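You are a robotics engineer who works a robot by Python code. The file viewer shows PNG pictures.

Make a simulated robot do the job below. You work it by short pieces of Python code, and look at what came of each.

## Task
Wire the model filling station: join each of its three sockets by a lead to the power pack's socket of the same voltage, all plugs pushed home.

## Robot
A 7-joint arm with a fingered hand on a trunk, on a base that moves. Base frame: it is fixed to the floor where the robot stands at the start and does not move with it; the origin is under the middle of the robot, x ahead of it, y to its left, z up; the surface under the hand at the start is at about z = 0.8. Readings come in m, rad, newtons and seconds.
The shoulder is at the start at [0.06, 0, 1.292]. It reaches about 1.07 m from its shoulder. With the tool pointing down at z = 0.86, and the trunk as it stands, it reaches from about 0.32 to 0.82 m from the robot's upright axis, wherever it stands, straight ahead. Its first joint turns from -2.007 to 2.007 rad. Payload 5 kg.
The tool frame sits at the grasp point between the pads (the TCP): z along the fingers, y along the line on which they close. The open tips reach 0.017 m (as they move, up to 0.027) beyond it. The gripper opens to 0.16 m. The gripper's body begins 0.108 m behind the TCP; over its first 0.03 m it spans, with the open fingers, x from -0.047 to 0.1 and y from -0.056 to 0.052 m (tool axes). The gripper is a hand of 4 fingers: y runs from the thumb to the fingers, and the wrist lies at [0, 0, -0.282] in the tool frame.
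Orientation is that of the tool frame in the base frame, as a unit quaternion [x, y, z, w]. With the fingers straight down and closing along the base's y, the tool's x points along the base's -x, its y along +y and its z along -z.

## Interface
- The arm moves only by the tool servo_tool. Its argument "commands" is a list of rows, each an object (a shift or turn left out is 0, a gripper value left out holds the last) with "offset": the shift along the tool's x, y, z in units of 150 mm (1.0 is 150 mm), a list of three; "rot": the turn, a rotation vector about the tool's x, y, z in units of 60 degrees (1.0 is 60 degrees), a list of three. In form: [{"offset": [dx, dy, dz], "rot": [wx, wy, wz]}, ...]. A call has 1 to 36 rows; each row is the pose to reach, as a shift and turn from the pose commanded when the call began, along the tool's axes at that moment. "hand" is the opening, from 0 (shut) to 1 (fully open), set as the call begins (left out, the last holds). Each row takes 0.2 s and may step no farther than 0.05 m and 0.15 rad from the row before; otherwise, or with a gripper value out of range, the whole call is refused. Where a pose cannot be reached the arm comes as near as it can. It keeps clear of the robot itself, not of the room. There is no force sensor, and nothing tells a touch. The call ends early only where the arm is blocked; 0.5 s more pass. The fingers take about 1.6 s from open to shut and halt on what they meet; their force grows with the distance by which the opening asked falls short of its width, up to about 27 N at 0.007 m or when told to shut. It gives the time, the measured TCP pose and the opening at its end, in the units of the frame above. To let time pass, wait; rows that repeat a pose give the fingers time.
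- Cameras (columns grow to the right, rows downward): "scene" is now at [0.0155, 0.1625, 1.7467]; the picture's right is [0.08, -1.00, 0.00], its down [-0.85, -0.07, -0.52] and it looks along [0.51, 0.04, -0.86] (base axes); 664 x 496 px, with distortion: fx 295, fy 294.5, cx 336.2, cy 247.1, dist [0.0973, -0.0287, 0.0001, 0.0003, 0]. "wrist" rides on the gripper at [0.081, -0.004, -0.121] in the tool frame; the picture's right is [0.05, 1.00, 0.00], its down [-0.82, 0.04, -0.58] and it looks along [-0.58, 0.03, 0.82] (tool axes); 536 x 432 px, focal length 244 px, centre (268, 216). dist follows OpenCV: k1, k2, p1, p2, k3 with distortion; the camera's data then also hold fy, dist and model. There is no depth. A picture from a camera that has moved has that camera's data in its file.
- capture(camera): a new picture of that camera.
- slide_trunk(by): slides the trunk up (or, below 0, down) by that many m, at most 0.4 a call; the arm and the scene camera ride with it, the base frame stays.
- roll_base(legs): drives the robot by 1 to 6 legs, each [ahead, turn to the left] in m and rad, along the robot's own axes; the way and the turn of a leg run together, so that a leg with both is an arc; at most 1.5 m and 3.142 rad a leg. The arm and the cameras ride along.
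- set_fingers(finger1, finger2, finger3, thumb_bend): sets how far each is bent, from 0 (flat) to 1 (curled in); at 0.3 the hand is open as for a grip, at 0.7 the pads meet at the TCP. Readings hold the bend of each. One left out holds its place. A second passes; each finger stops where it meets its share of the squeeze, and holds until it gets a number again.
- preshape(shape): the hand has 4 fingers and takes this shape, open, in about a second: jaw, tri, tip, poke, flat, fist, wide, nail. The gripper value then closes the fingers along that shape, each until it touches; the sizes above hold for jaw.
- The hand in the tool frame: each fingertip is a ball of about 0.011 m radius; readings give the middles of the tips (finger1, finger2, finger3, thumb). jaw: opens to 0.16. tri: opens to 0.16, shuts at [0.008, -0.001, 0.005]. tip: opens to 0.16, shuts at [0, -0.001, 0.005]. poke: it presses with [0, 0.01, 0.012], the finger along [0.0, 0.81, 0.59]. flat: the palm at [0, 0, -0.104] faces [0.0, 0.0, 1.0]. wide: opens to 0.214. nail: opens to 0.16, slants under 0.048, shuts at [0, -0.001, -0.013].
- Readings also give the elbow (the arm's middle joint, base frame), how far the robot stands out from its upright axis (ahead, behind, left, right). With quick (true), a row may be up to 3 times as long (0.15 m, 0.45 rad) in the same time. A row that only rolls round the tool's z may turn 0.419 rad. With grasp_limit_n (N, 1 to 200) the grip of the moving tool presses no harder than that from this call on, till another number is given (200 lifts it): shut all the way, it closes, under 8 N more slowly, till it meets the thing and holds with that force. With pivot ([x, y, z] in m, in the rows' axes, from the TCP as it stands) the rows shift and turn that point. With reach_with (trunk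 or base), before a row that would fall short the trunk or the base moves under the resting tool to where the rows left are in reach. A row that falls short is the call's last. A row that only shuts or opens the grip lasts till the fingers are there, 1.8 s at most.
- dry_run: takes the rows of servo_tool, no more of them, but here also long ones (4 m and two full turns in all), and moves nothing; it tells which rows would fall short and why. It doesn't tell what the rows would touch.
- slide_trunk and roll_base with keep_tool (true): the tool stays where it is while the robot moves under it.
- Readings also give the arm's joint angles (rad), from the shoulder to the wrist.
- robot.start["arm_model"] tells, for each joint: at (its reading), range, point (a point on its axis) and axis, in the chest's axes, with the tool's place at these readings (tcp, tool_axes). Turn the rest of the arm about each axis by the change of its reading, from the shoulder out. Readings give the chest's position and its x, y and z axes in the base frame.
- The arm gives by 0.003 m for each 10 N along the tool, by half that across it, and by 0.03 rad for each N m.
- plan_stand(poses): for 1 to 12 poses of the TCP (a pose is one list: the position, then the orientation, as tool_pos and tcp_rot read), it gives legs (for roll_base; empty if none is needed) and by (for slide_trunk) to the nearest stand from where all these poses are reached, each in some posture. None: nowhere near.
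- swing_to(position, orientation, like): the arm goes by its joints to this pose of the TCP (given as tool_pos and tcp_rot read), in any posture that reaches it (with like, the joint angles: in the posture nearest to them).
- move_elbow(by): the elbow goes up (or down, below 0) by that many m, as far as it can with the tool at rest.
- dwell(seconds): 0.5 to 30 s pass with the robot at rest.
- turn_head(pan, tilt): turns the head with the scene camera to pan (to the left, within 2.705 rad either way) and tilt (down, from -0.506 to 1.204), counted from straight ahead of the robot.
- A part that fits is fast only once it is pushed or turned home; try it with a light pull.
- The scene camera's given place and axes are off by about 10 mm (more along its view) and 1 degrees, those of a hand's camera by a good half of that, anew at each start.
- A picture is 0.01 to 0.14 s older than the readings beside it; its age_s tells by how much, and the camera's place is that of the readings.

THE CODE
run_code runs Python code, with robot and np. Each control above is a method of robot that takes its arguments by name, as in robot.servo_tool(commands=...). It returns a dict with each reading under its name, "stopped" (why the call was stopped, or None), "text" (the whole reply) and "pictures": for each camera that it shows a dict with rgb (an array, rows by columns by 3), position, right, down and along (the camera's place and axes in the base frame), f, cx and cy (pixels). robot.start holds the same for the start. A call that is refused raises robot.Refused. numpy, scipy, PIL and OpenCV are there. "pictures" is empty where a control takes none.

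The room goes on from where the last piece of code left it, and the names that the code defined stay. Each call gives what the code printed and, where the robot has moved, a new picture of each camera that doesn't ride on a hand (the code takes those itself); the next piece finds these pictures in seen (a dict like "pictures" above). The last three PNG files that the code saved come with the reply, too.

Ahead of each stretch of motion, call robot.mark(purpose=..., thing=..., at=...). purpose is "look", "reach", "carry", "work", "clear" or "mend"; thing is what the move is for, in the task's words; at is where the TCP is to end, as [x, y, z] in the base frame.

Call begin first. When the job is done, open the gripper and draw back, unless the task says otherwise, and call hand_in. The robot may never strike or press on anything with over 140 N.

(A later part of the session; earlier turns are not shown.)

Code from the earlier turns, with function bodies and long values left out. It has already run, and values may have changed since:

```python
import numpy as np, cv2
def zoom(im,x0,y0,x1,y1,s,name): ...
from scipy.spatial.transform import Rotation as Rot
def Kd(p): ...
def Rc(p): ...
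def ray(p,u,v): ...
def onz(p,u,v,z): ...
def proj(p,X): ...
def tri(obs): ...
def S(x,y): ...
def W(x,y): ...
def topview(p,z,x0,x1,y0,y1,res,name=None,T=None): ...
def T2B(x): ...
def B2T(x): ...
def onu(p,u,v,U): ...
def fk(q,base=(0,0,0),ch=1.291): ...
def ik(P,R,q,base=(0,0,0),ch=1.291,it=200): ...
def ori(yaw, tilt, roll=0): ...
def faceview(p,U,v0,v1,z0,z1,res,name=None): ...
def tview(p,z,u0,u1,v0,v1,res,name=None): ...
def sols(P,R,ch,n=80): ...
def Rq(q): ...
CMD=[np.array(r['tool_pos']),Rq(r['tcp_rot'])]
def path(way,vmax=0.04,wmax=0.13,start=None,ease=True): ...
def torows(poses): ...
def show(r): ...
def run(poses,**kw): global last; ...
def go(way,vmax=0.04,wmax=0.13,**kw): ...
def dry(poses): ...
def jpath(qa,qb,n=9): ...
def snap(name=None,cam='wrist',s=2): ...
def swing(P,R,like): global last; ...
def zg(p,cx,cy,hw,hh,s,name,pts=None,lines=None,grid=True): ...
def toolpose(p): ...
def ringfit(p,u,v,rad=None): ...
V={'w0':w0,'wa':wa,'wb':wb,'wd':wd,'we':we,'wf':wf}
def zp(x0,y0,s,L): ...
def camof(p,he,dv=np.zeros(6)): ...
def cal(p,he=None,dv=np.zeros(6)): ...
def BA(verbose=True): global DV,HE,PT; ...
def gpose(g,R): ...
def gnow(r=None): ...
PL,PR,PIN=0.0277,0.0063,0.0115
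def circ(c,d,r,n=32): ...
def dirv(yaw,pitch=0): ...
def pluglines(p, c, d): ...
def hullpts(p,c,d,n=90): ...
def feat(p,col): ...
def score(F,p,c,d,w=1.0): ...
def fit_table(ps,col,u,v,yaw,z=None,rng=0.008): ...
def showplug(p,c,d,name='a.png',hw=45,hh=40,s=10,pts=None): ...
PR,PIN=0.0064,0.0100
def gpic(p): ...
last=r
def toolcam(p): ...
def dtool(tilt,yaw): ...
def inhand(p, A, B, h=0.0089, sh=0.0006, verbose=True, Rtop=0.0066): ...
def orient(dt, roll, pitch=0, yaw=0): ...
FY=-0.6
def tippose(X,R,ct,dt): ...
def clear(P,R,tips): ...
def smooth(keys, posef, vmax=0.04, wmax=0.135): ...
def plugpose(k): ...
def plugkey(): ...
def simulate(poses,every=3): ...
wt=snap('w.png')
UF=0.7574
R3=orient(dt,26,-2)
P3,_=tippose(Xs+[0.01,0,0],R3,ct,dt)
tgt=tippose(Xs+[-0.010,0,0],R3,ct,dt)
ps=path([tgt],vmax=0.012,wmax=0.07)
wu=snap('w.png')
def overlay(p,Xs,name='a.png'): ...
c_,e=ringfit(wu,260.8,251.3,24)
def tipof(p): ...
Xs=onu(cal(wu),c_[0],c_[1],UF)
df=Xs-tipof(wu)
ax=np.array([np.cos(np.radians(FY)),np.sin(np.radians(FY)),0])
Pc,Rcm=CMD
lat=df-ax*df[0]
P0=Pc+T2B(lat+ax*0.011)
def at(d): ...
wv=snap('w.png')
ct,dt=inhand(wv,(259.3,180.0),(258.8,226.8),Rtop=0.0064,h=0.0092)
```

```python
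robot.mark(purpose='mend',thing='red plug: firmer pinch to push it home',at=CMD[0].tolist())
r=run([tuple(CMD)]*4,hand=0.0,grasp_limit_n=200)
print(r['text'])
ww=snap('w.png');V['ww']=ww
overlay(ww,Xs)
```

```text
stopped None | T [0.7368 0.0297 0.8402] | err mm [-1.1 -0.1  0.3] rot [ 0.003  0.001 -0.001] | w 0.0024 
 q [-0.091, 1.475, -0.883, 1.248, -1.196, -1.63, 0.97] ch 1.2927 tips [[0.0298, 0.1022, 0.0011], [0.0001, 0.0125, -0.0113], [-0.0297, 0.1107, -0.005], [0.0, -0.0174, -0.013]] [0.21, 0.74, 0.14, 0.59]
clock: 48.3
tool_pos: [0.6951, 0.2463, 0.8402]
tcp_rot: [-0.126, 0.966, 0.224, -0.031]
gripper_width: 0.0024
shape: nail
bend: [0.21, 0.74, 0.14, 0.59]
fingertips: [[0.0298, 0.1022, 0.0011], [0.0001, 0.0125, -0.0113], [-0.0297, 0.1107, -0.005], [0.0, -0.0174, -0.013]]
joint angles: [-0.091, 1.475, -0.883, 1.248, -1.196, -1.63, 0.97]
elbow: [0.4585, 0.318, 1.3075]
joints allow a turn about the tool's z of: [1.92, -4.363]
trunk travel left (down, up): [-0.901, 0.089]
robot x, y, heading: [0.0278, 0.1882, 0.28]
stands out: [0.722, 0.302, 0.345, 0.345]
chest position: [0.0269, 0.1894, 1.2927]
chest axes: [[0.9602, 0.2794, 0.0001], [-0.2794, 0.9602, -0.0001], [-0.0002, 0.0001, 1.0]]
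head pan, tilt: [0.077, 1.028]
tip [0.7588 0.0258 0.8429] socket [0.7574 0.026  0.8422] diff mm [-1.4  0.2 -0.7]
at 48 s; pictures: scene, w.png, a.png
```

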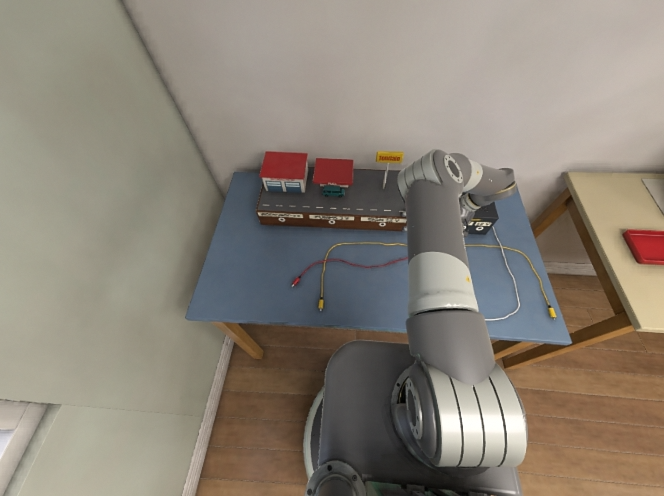

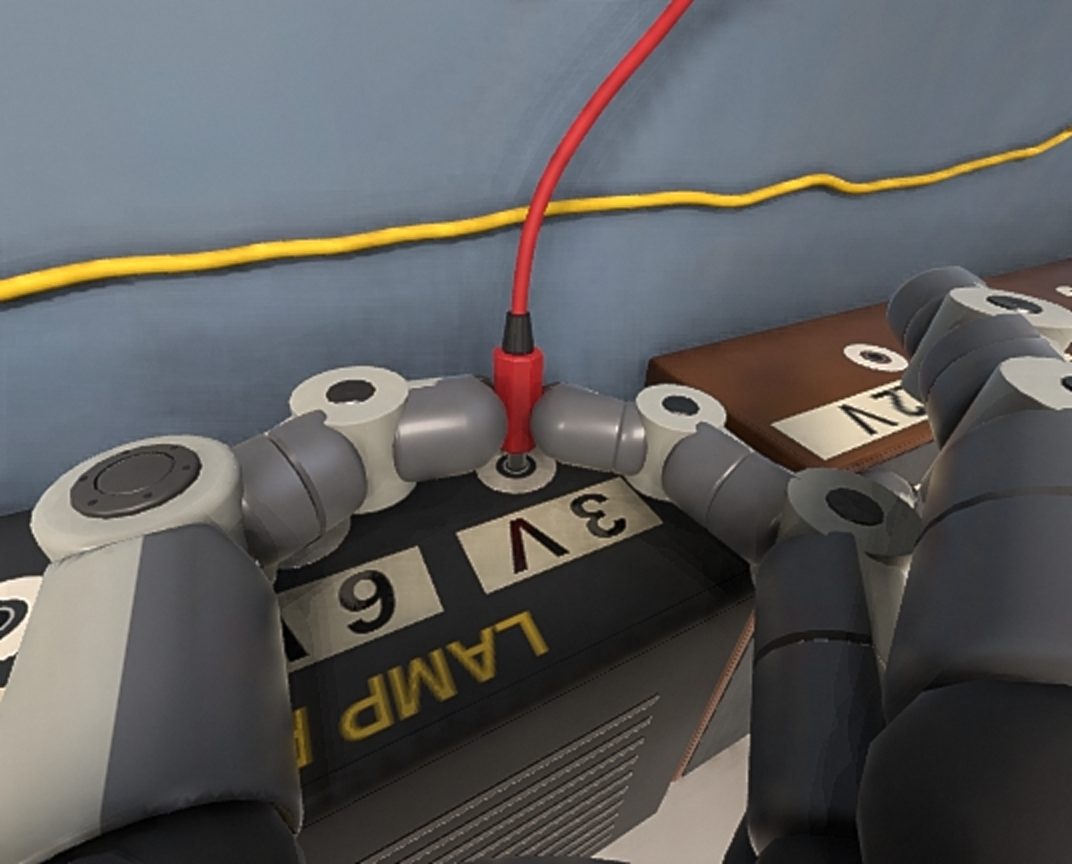

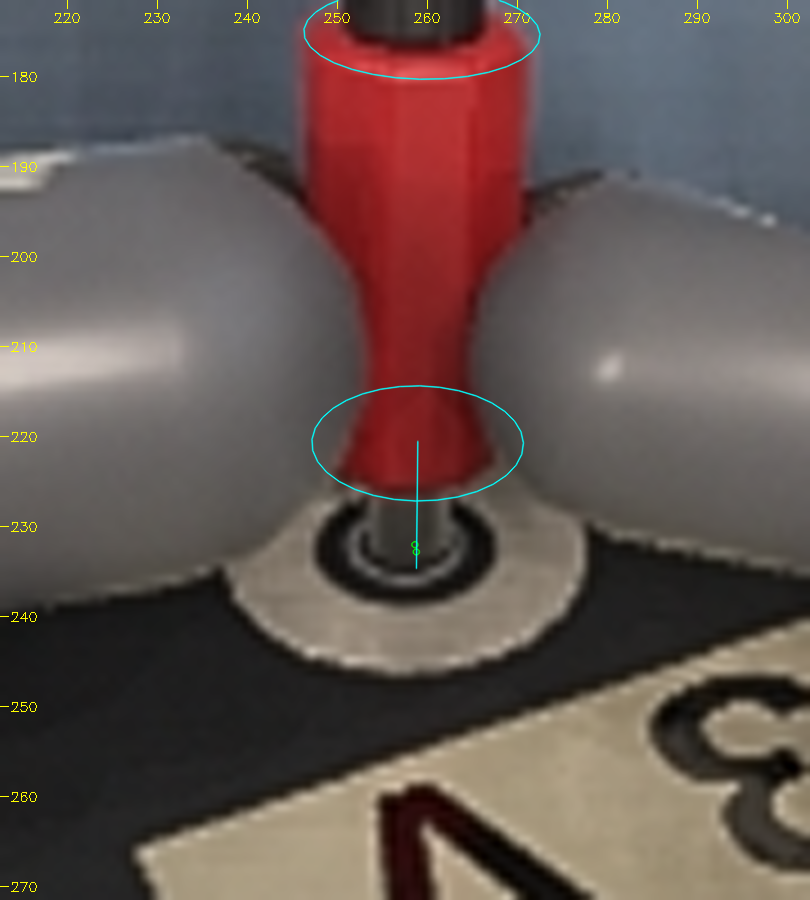

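```python
robot.mark(purpose='work',thing='push the red plug into the 3 V socket',at=at(0.011)[0].tolist())
r=run([at(d) for d in (0.007,0.009,0.0105)])
print(r['chest axes'])
wx=snap('w.png');V['wx']=wx
overlay(wx,Xs)
```

```text
stopped None | T [0.7386 0.0301 0.8407] | err mm [-4.8  0.4  0.8] rot [0.012 0.    0.007] | w 0.0012 
 q [-0.082, 1.478, -0.88, 1.23, -1.199, -1.637, 0.977] ch 1.2922 tips [[0.03, 0.0953, 0.004], [0.0004, 0.011, -0.0103], [-0.0295, 0.1108, -0.0034], [0.0, -0.0174, -0.013]] [0.26, 0.74, 0.15, 0.59]
[[0.9602, 0.2793, 0.0009], [-0.2793, 0.9602, -0.0002], [-0.0009, -0.0001, 1.0]]
tip [0.7587 0.0258 0.8429] socket [0.7574 0.026  0.8422] diff mm [-1.3  0.2 -0.7]
at 49 s; pictures: scene, w.png, a.png
```

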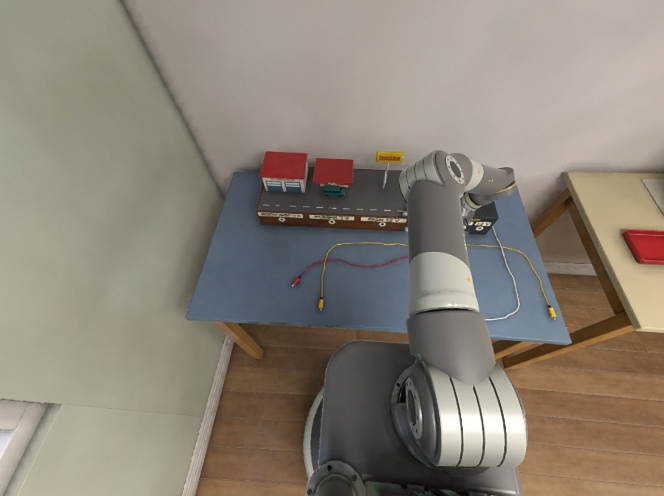

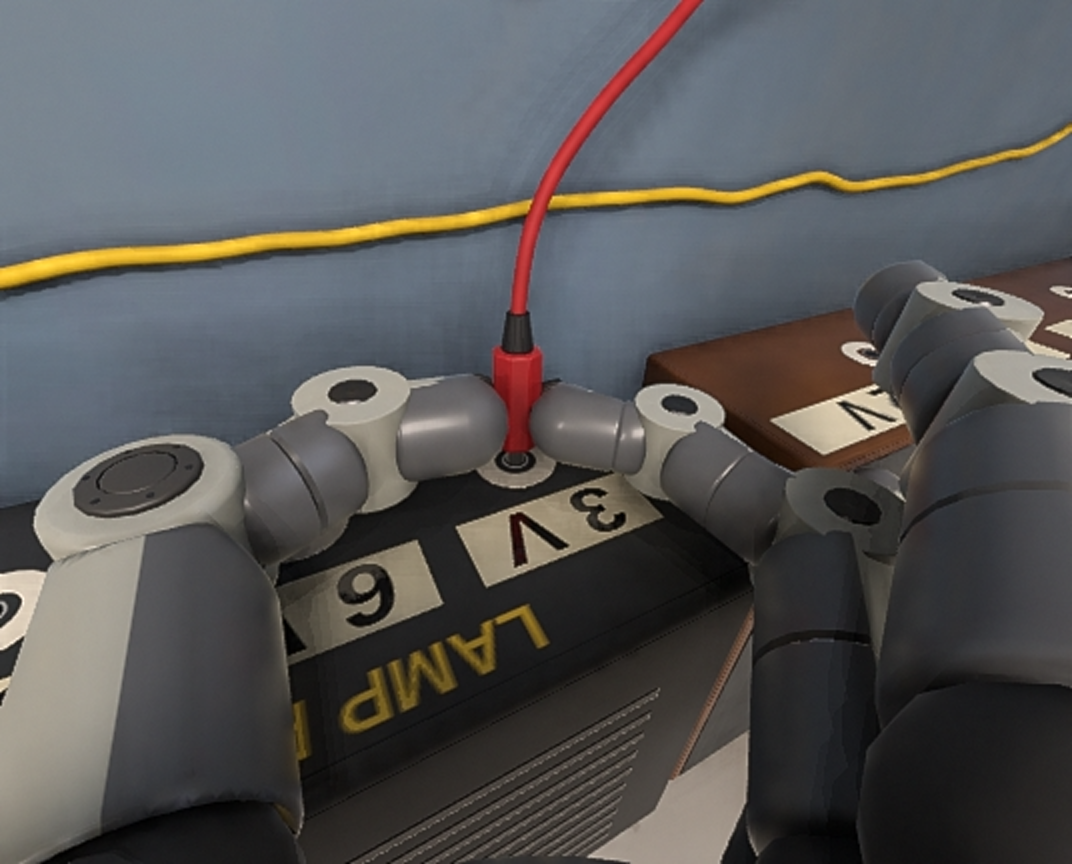

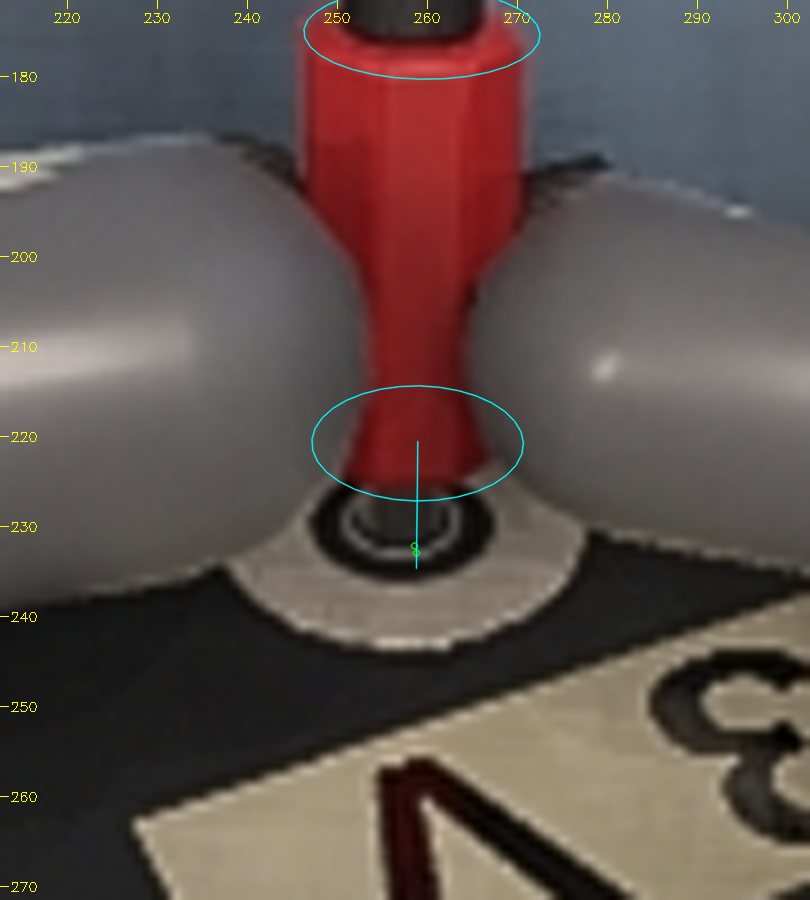

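```python
zg(wx,259,200,32,45,11,'b.png');
def plugworld(p):
    q=cal(p);d=B2T(q['TR']@dt);print('plug yaw,pitch',np.degrees(np.arctan2(d[1],d[0])).round(1),np.degrees(np.arcsin(d[2])).round(1))
def depth(p,sc):
    # where the plug's axis crosses the ray through the socket's middle -> gap between body and face
    q=toolcam(p);o,r_=ray(q,*sc);f=ct+dt*PL/2
    s=np.linalg.lstsq(np.stack([dt,-r_],1),o-f,rcond=None)[0];miss=f+dt*s[0]-(o+r_*s[1])
    print('gap mm',round(s[0]*1000,1),'miss',np.round(miss*1000,1));return s[0]
for p,A,B,sc in [(wv,(259.3,180.0),(258.8,226.8),(258.6,233.5)),(ww,(258.6,179.5),(258.2,225.8),(257.7,232.4)),(wx,(258.2,179.0),(258.0,225.6),(257.2,229.5))]:
    ct,dt=inhand(p,A,B,Rtop=0.0064,h=0.0095);plugworld(p);depth(p,sc)
for p in (wt,wu): print(B2T(cal(p)['TR']@[0,0,1]))
```

```text
c [ 0.0027 -0.0013 -0.0028] tilt,yaw [-3.7479  1.2605] tip [-0.0211 -0.0008 -0.0043] front ahead of balls 0.01052171008608063
plug yaw,pitch -2.7 3.6
gap mm 9.1 miss [0.  0.1 0. ]
c [ 0.0031 -0.0017 -0.0025] tilt,yaw [-2.4701  1.2625] tip [-0.0207 -0.0012 -0.0035] front ahead of balls 0.010416616698133709
plug yaw,pitch -2.2 2.7
gap mm 9.3 miss [0.  0.3 0. ]
c [ 0.0029 -0.0019 -0.002 ] tilt,yaw [-3.4423  1.4596] tip [-0.0209 -0.0013 -0.0034] front ahead of balls 0.01064656686748528
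plug yaw,pitch -2.0 3.7
gap mm 7.1 miss [0.  0.5 0. ]
[ 0.3152  0.466  -0.8267]
[ 0.0127  0.4354 -0.9001]
at 49 s; pictures: b.png
```

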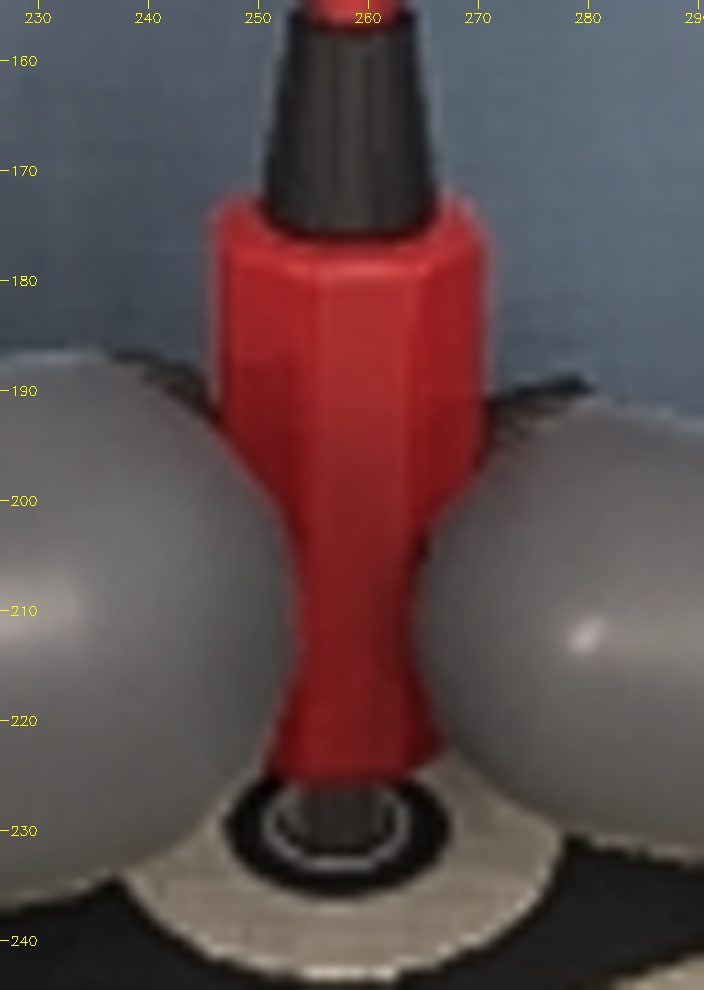

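```python
Pc,Rcm=CMD
tipc=Pc+Rcm@(ct+dt*(PL/2+PIN-0.002))
def turned(f,d):
    dR=Rot.from_rotvec(T2B([0,np.radians(3.0)*f,np.radians(1.0)*f])).as_matrix()
    return (tipc+dR@(Pc-tipc)+T2B(ax*d),dR@Rcm)
print(B2T(turned(1,0)[1]@dt))
r=run([turned(0.5,0.0005),turned(1,0.0015),turned(1,0.003)])
print(r['chest axes'])
wy=snap('w.png');V['wy']=wy
zg(wy,259,200,32,45,11,'b.png');
```

```text
[ 0.9996 -0.0244  0.0109]
stopped None | T [0.7407 0.0287 0.8417] | err mm [-5.6 -0.7  0.8] rot [ 0.015 -0.003  0.009] | w 0.0012 
 q [-0.054, 1.496, -0.873, 1.145, -1.241, -1.684, 1.065] ch 1.2922 tips [[0.03, 0.0953, 0.004], [0.0004, 0.011, -0.0103], [-0.0295, 0.1108, -0.0034], [0.0, -0.0174, -0.013]] [0.26, 0.74, 0.15, 0.59]
[[0.9602, 0.2793, 0.0012], [-0.2793, 0.9602, 0.0], [-0.0012, -0.0004, 1.0]]
at 50 s; pictures: scene, w.png, b.png
```

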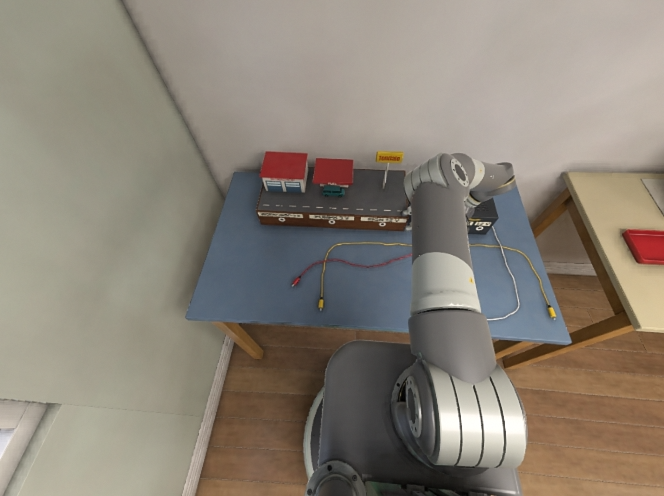

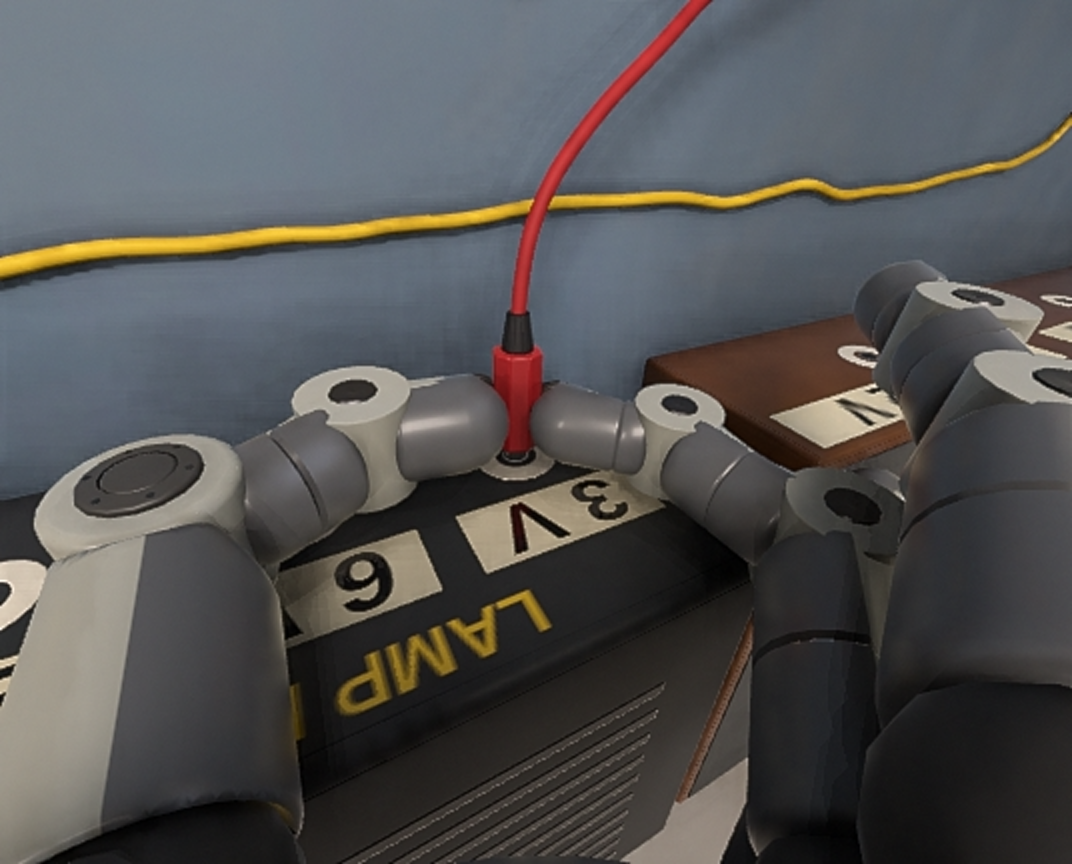

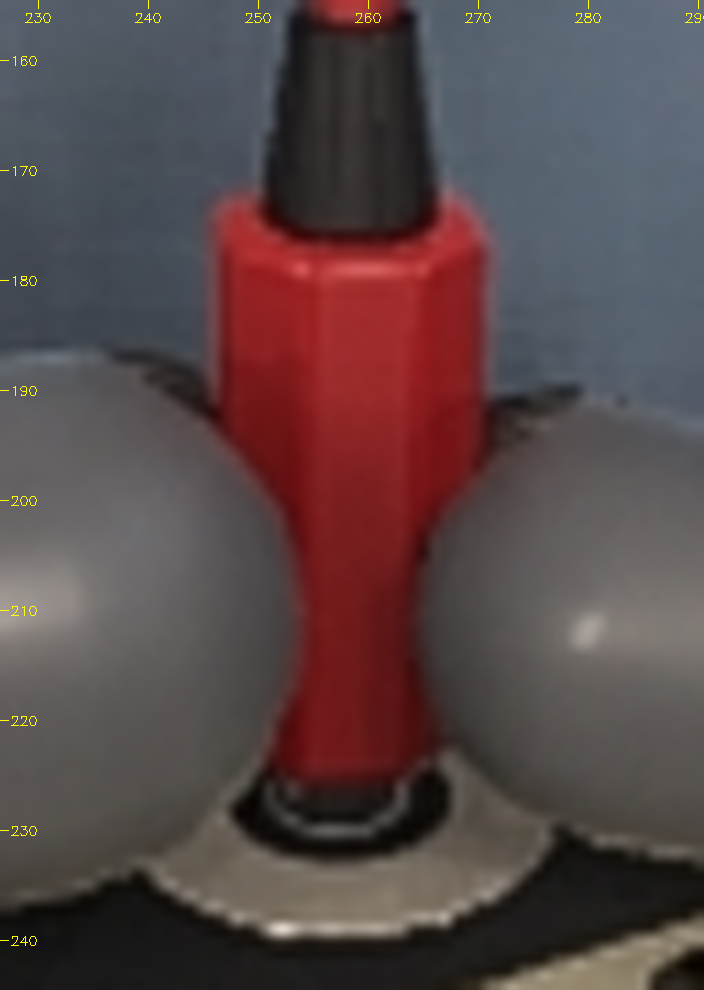

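```python
depth(wy,(257.3,227.0))
robot.mark(purpose='mend',thing='red plug: pinch it farther back',at=(CMD[0]-T2B(ax*0.014)).tolist())
Pc,Rcm=CMD
cplug=cal(wy)['TP']+cal(wy)['TR']@ct
Rn=orient(dtool(0,0),26,0)
Pn=np.array(last['tool_pos'])+T2B(-ax*0.0095)
r=run([(Pc-T2B(ax*0.0045),Rcm),(Pc-T2B(ax*0.0055),Rcm)]+path([(Pn,Rn)],vmax=0.005,start=(Pc-T2B(ax*0.0055),Rcm)),hand=0.018/0.16)
wz=snap('w.png');V['wz']=wz
zg(wz,259,210,32,45,11,'b.png');
```

```text
gap mm 5.3 miss [0.  0.4 0. ]
stopped None | T [0.7308 0.0292 0.8413] | err mm [-0.4  0.4 -0.4] rot [-0.001  0.003 -0.001] | w 0.0184 
 q [-0.096, 1.468, -0.885, 1.264, -1.206, -1.634, 0.942] ch 1.2933 tips [[0.0303, 0.122, -0.0119], [-0.0001, 0.0202, -0.0113], [-0.0302, 0.1238, -0.0142], [0.0001, -0.0218, -0.0141]] [0.03, 0.71, 0.02, 0.56]
at 51 s; pictures: scene, w.png, b.png
```

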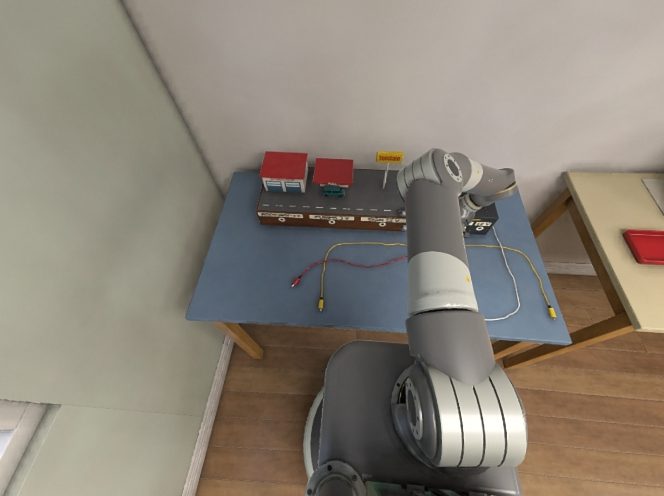

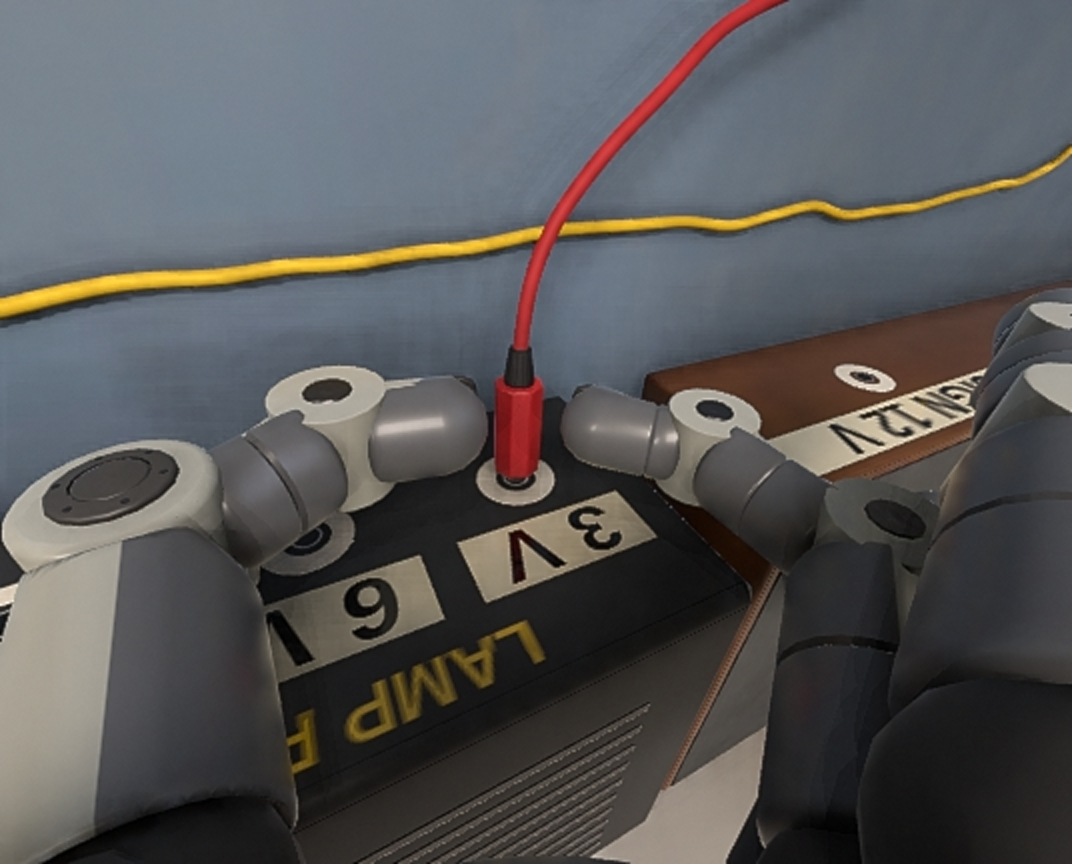

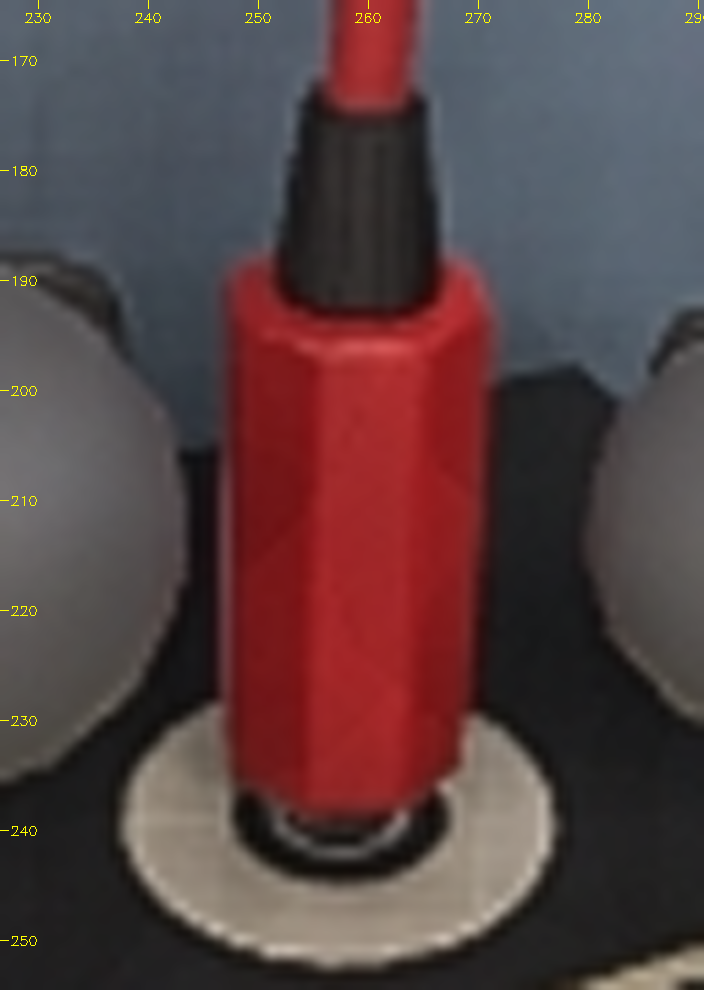

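```python
q=cal(wz);Xs=onu(q,257.3,238.9,UF);st=q['TR'].T@(T2B(Xs)-q['TP']);print('socket',Xs,'in tool',st)
ct,dt=inhand(wz,(259.2,196.2),(257.8,238.6),Rtop=0.0064,h=0.0095);depth(wz,(257.3,238.9));plugworld(wz)
Pc,Rcm=CMD
Pc=Pc+Rcm@np.array([0,0,0.0012])
robot.mark(purpose='work',thing='push the red plug home in the 3 V socket',at=(Pc+T2B(ax*0.0055)).tolist())
r=run([(Pc,Rcm)]*5,hand=0.0)
wa1=snap();zg(wa1,259,210,32,45,9,'a.png');
r=run([(Pc+T2B(ax*d),Rcm) for d in (0.004,0.007,0.010,0.012,0.013)])
print(r['chest axes'])
wa2=snap('w.png');zg(wa2,259,210,32,45,9,'b.png');
```

```text
socket [0.7574 0.0243 0.8431] in tool [-0.0257 -0.0016 -0.0028]
c [-0.0056 -0.0013 -0.0033] tilt,yaw [-1.1885  0.1208] tip [-0.0294 -0.0013 -0.0038] front ahead of balls 0.019228539784189324
gap mm 5.5 miss [0.  0.3 0. ]
plug yaw,pitch -1.1 0.9
stopped None | T [0.731  0.0288 0.8407] | err mm [-0.2 -0.5  0.1] rot [-0.001  0.003 -0.001] | w 0.0031 
 q [-0.094, 1.47, -0.885, 1.262, -1.208, -1.634, 0.944] ch 1.2933 tips [[0.0301, 0.1092, -0.0016], [-0.0001, 0.0124, -0.011], [-0.0297, 0.1118, -0.0051], [-0.0005, -0.0169, -0.0128]] [0.15, 0.74, 0.12, 0.59]
stopped None | T [0.7431 0.0266 0.8442] | err mm [-1.1 -2.5  3.6] rot [ 0.008 -0.008  0.007] | w 0.0 
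 q [-0.07, 1.477, -0.876, 1.208, -1.213, -1.642, 0.967] ch 1.2924 tips [[0.0311, 0.0956, 0.0049], [0.0002, 0.0045, -0.015], [-0.0302, 0.108, -0.0021], [-0.0003, -0.0118, -0.017]] [0.26, 0.77, 0.16, 0.88]
[[0.9603, 0.2791, 0.0006], [-0.2791, 0.9603, 0.0002], [-0.0006, -0.0004, 1.0]]
at 54 s; pictures: scene, a.png, w.png, b.png
```

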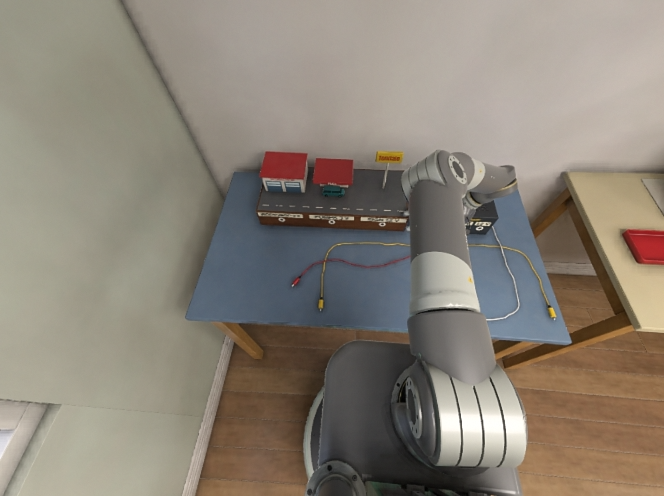

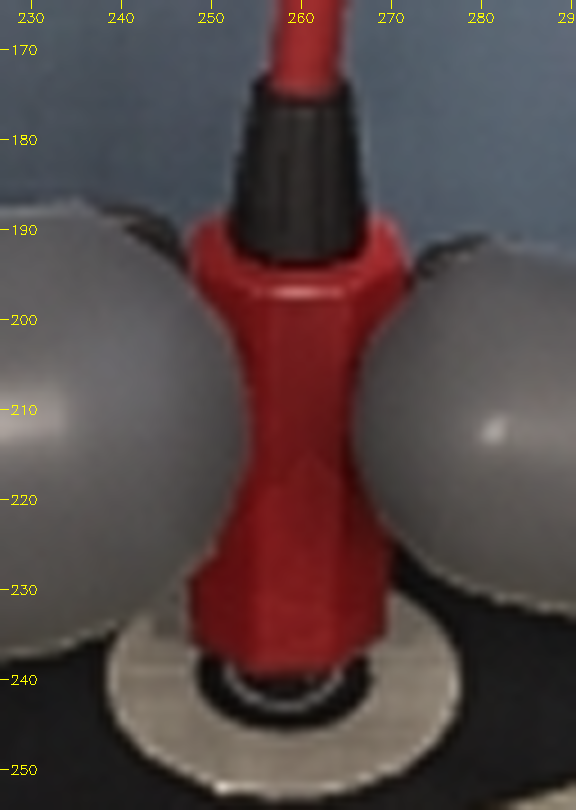

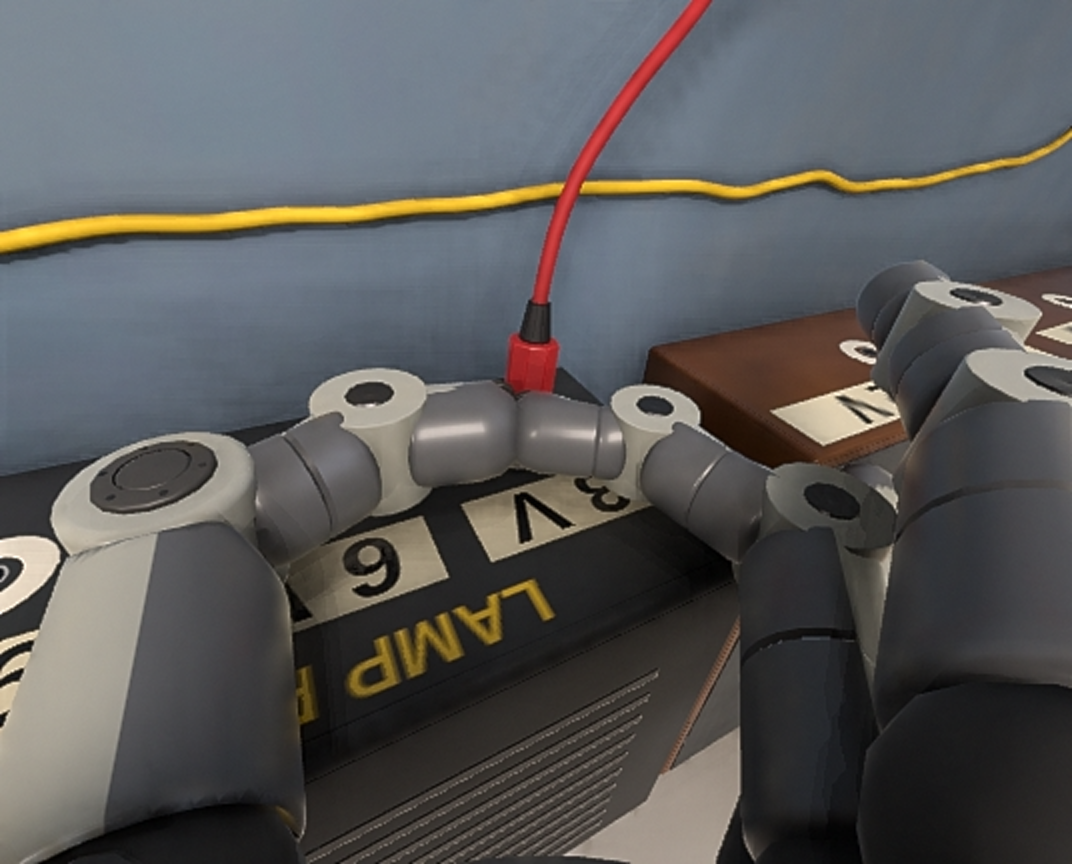

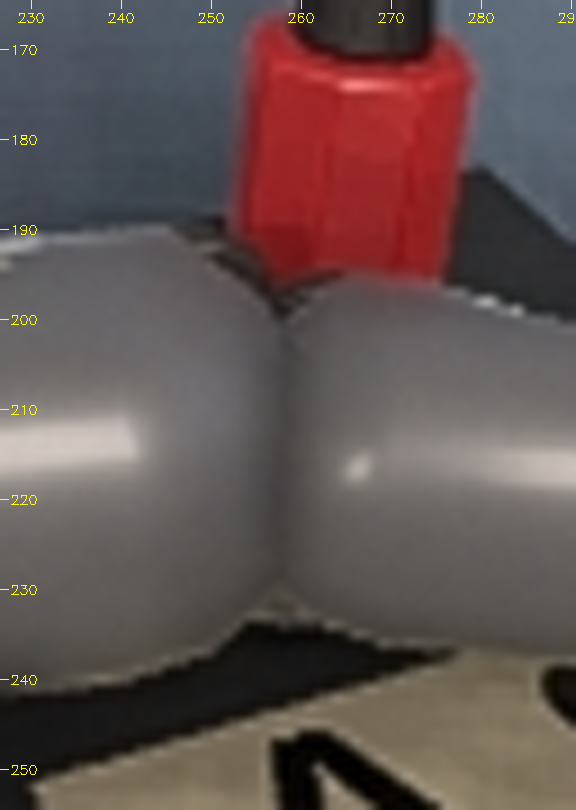

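```python
robot.mark(purpose='mend',thing='red plug: open the pinch and see whether it is home',at=Pc.tolist())
up=-Rcm[:,2]
r=run([(Pc+T2B(ax*0.011)+up*0.004,Rcm),(Pc+T2B(ax*0.007)+up*0.004,Rcm),(Pc+T2B(ax*0.003)+up*0.002,Rcm),(Pc+T2B(ax*0.001),Rcm)],hand=0.02/0.16)
wa3=snap('w.png');zg(wa3,259,215,32,45,11,'b.png');
```

```text
stopped None | T [0.732  0.0268 0.8404] | err mm [-0.2 -2.4 -0.2] rot [ 0.    -0.004  0.004] | w 0.0186 
 q [-0.089, 1.471, -0.88, 1.257, -1.211, -1.628, 0.937] ch 1.2926 tips [[0.0296, 0.1238, -0.0148], [0.0002, 0.0204, -0.0119], [-0.0305, 0.1249, -0.0155], [0.0006, -0.0226, -0.0141]] [0.02, 0.71, 0.02, 0.55]
at 55 s; pictures: scene, w.png, b.png
```

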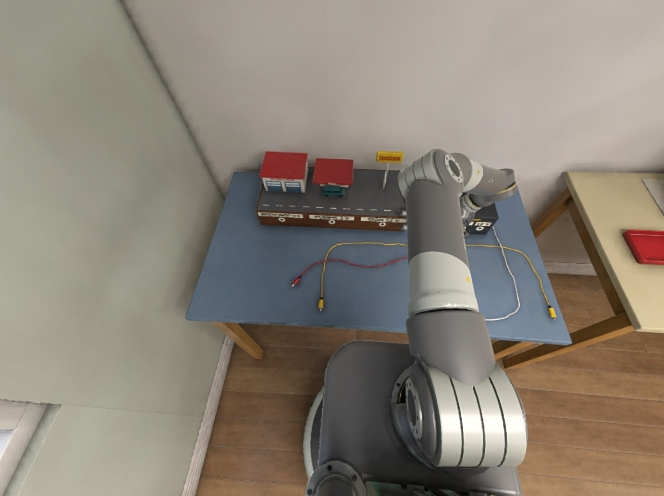

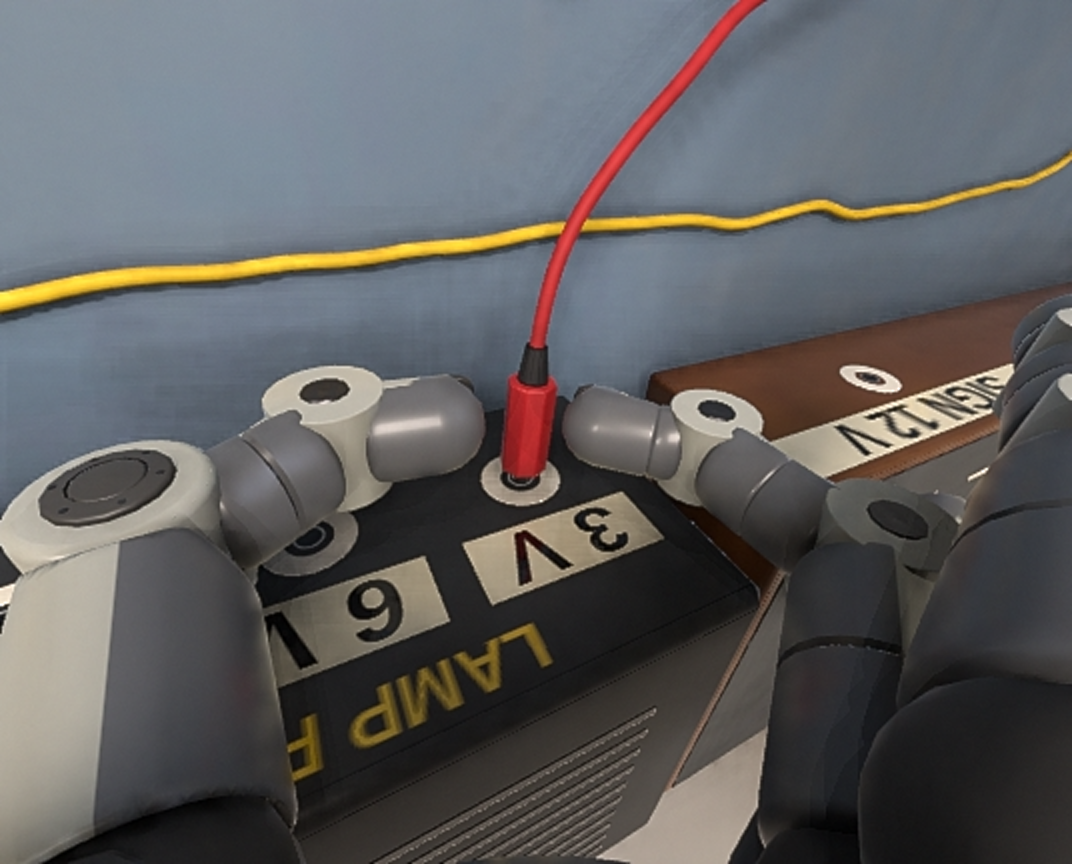

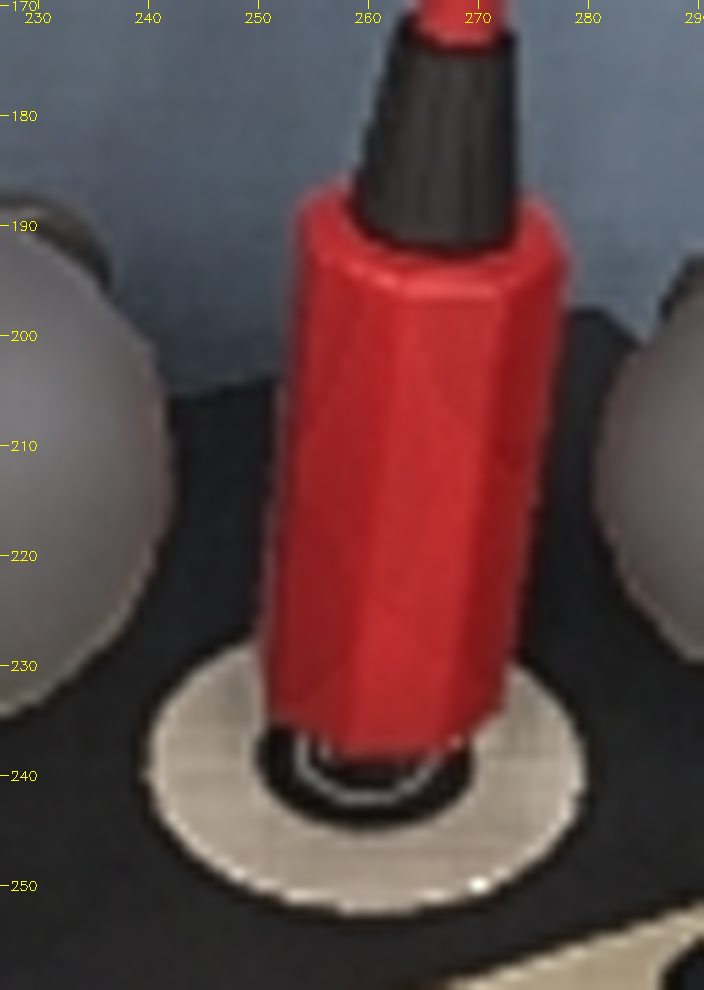

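```python
q=cal(wa3);print(onu(q,259.7,238.6,UF),onu(cal(wz),257.3,238.9,UF))
Xs=np.array([UF,0.0250,0.8422])
MB=np.array([0,-0.0013,-0.0128])  # middle between the two tip balls
def collar(Xs,back,tilt,roll,up=0.001):
    R=orient(dtool(tilt,0),roll,0)
    return (T2B(Xs-ax*back)-R@MB+up*np.array([0,0,1.]),R)
tg=collar(Xs,0.0445,25,22)
clear(*collar(Xs,0.036,25,22),last['fingertips'])
ps=path([collar(Xs,0.036,8,25,0.007),tg],vmax=0.01,wmax=0.11);simulate(ps,10)
robot.mark(purpose='reach',thing='shoulder of the red plug, to push it home',at=tg[0].tolist())
r=run(ps)
wa4=snap('w.png');zg(wa4,259,215,32,45,11,'b.png',pts=proj(cal(wa4),T2B(np.array([Xs,Xs-ax*0.0333]))));
```

```text
[0.7574 0.0248 0.8423] [0.7574 0.0243 0.8431]
  f3 [0.7491 0.1364 0.9047]
  f1 [0.695  0.1457 0.8801]
  palm [ 0.7228 -0.0651  0.9211]
  thk [ 0.72   -0.0177  0.8279]
  thk2 [ 0.7069 -0.0565  0.8415]
  cam [ 0.5915 -0.0061  0.8745]
0 [-0.12  1.45 -0.88  1.34 -1.17 -1.59  0.86] [0.729 0.03  0.84 ] f3 [0.759 0.135 0.909] f1 [0.7   0.137 0.906]
5 [-0.21  1.38 -0.82  1.75 -0.74 -1.4   0.32] [0.718 0.031 0.833] f3 [0.74  0.137 0.904] f1 [0.686 0.147 0.881]
stopped None | T [0.7166 0.03   0.8335] | err mm [-1.7 -0.9  0.6] rot [-0.001  0.    -0.006] | w 0.0186 
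 q [-0.216, 1.395, -0.831, 1.754, -0.719, -1.41, 0.326] ch 1.2955 tips [[0.0296, 0.1238, -0.0148], [0.0002, 0.0204, -0.0119], [-0.0305, 0.1249, -0.0155], [0.0006, -0.0226, -0.0141]] [0.02, 0.71, 0.02, 0.55]
at 57 s; pictures: scene, w.png, b.png
```

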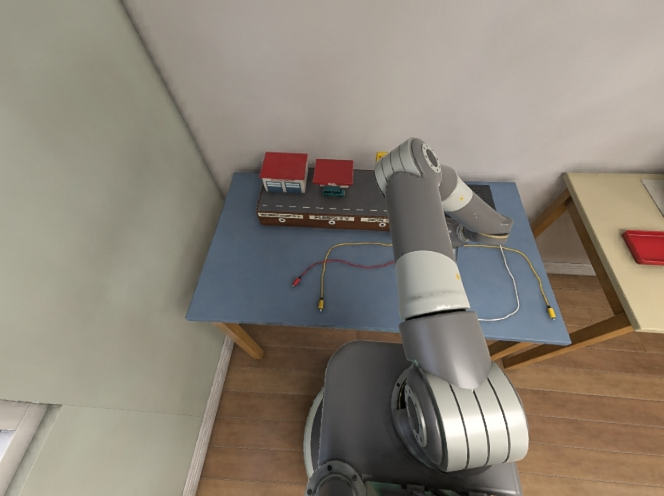

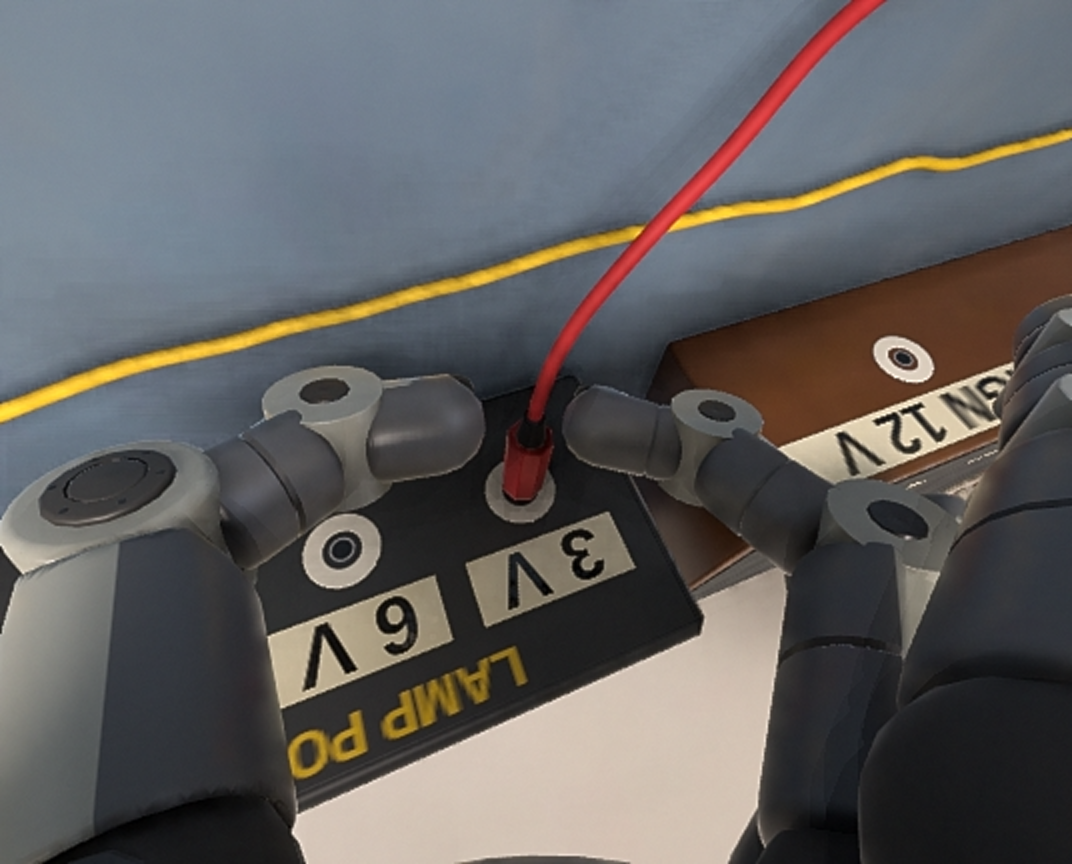

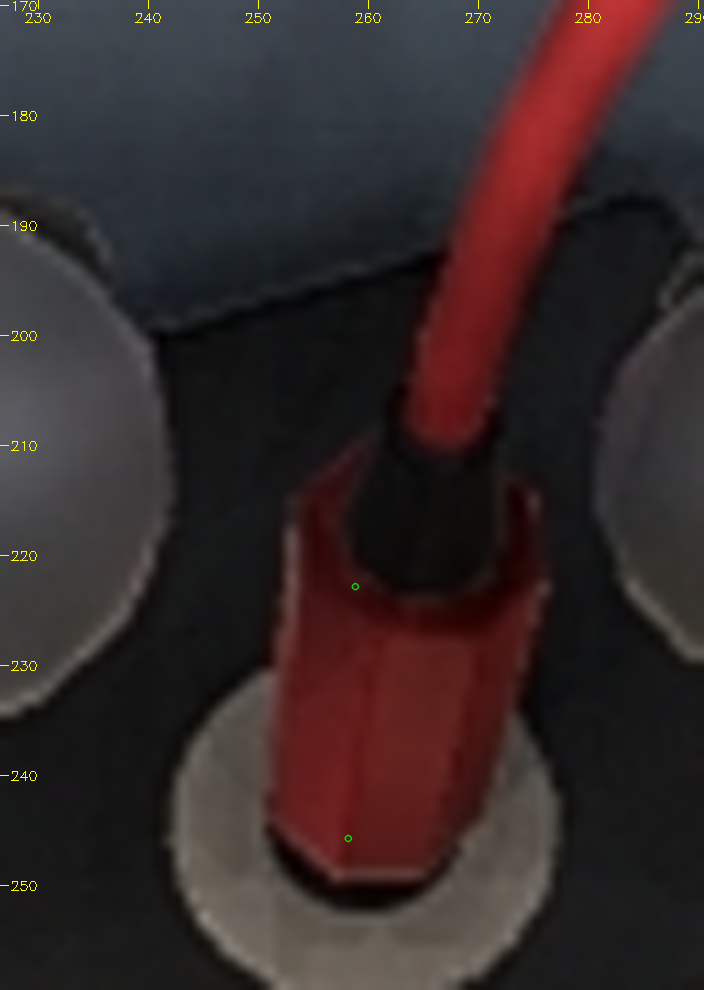

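```python
Pc,Rcm=CMD
yv=Rcm[:,1];dn=np.cross(yv,T2B(ax));dn*=np.sign(-dn[2])
def cp(d,dy,dd): return (Pc+T2B(ax*d)+yv*dy+dn*dd,Rcm)
robot.mark(purpose='work',thing='push the red plug home in the 3 V socket',at=cp(0.009,0.001,0)[0].tolist())
r=run([cp(0.0005,0.002,0.002),cp(0.001,0.0025,0.0025),cp(0.002,0.0025,0.0025),cp(0.005,0.002,0.0015),cp(0.008,0.001,0.0005),cp(0.011,0.001,0.0003),cp(0.0135,0.001,0.0003)],hand=0.004/0.16)
print(r['chest axes'])
wa5=snap('w.png');zg(wa5,259,215,32,45,11,'b.png',pts=proj(cal(wa5),T2B(np.array([Xs,Xs-ax*0.0277]))));
```

```text
stopped None | T [0.7269 0.0309 0.8315] | err mm [-5.  -0.9 -1.5] rot [ 0.002 -0.002  0.01 ] | w 0.0038 
 q [-0.204, 1.401, -0.827, 1.712, -0.738, -1.405, 0.342] ch 1.2964 tips [[0.0295, 0.1112, -0.0038], [0.0, 0.0102, -0.0127], [-0.0301, 0.1128, -0.0038], [0.0004, -0.0162, -0.0135]] [0.12, 0.75, 0.11, 0.86]
[[0.9602, 0.2794, 0.0007], [-0.2794, 0.9602, 0.0], [-0.0007, -0.0002, 1.0]]
at 59 s; pictures: scene, w.png, b.png
```

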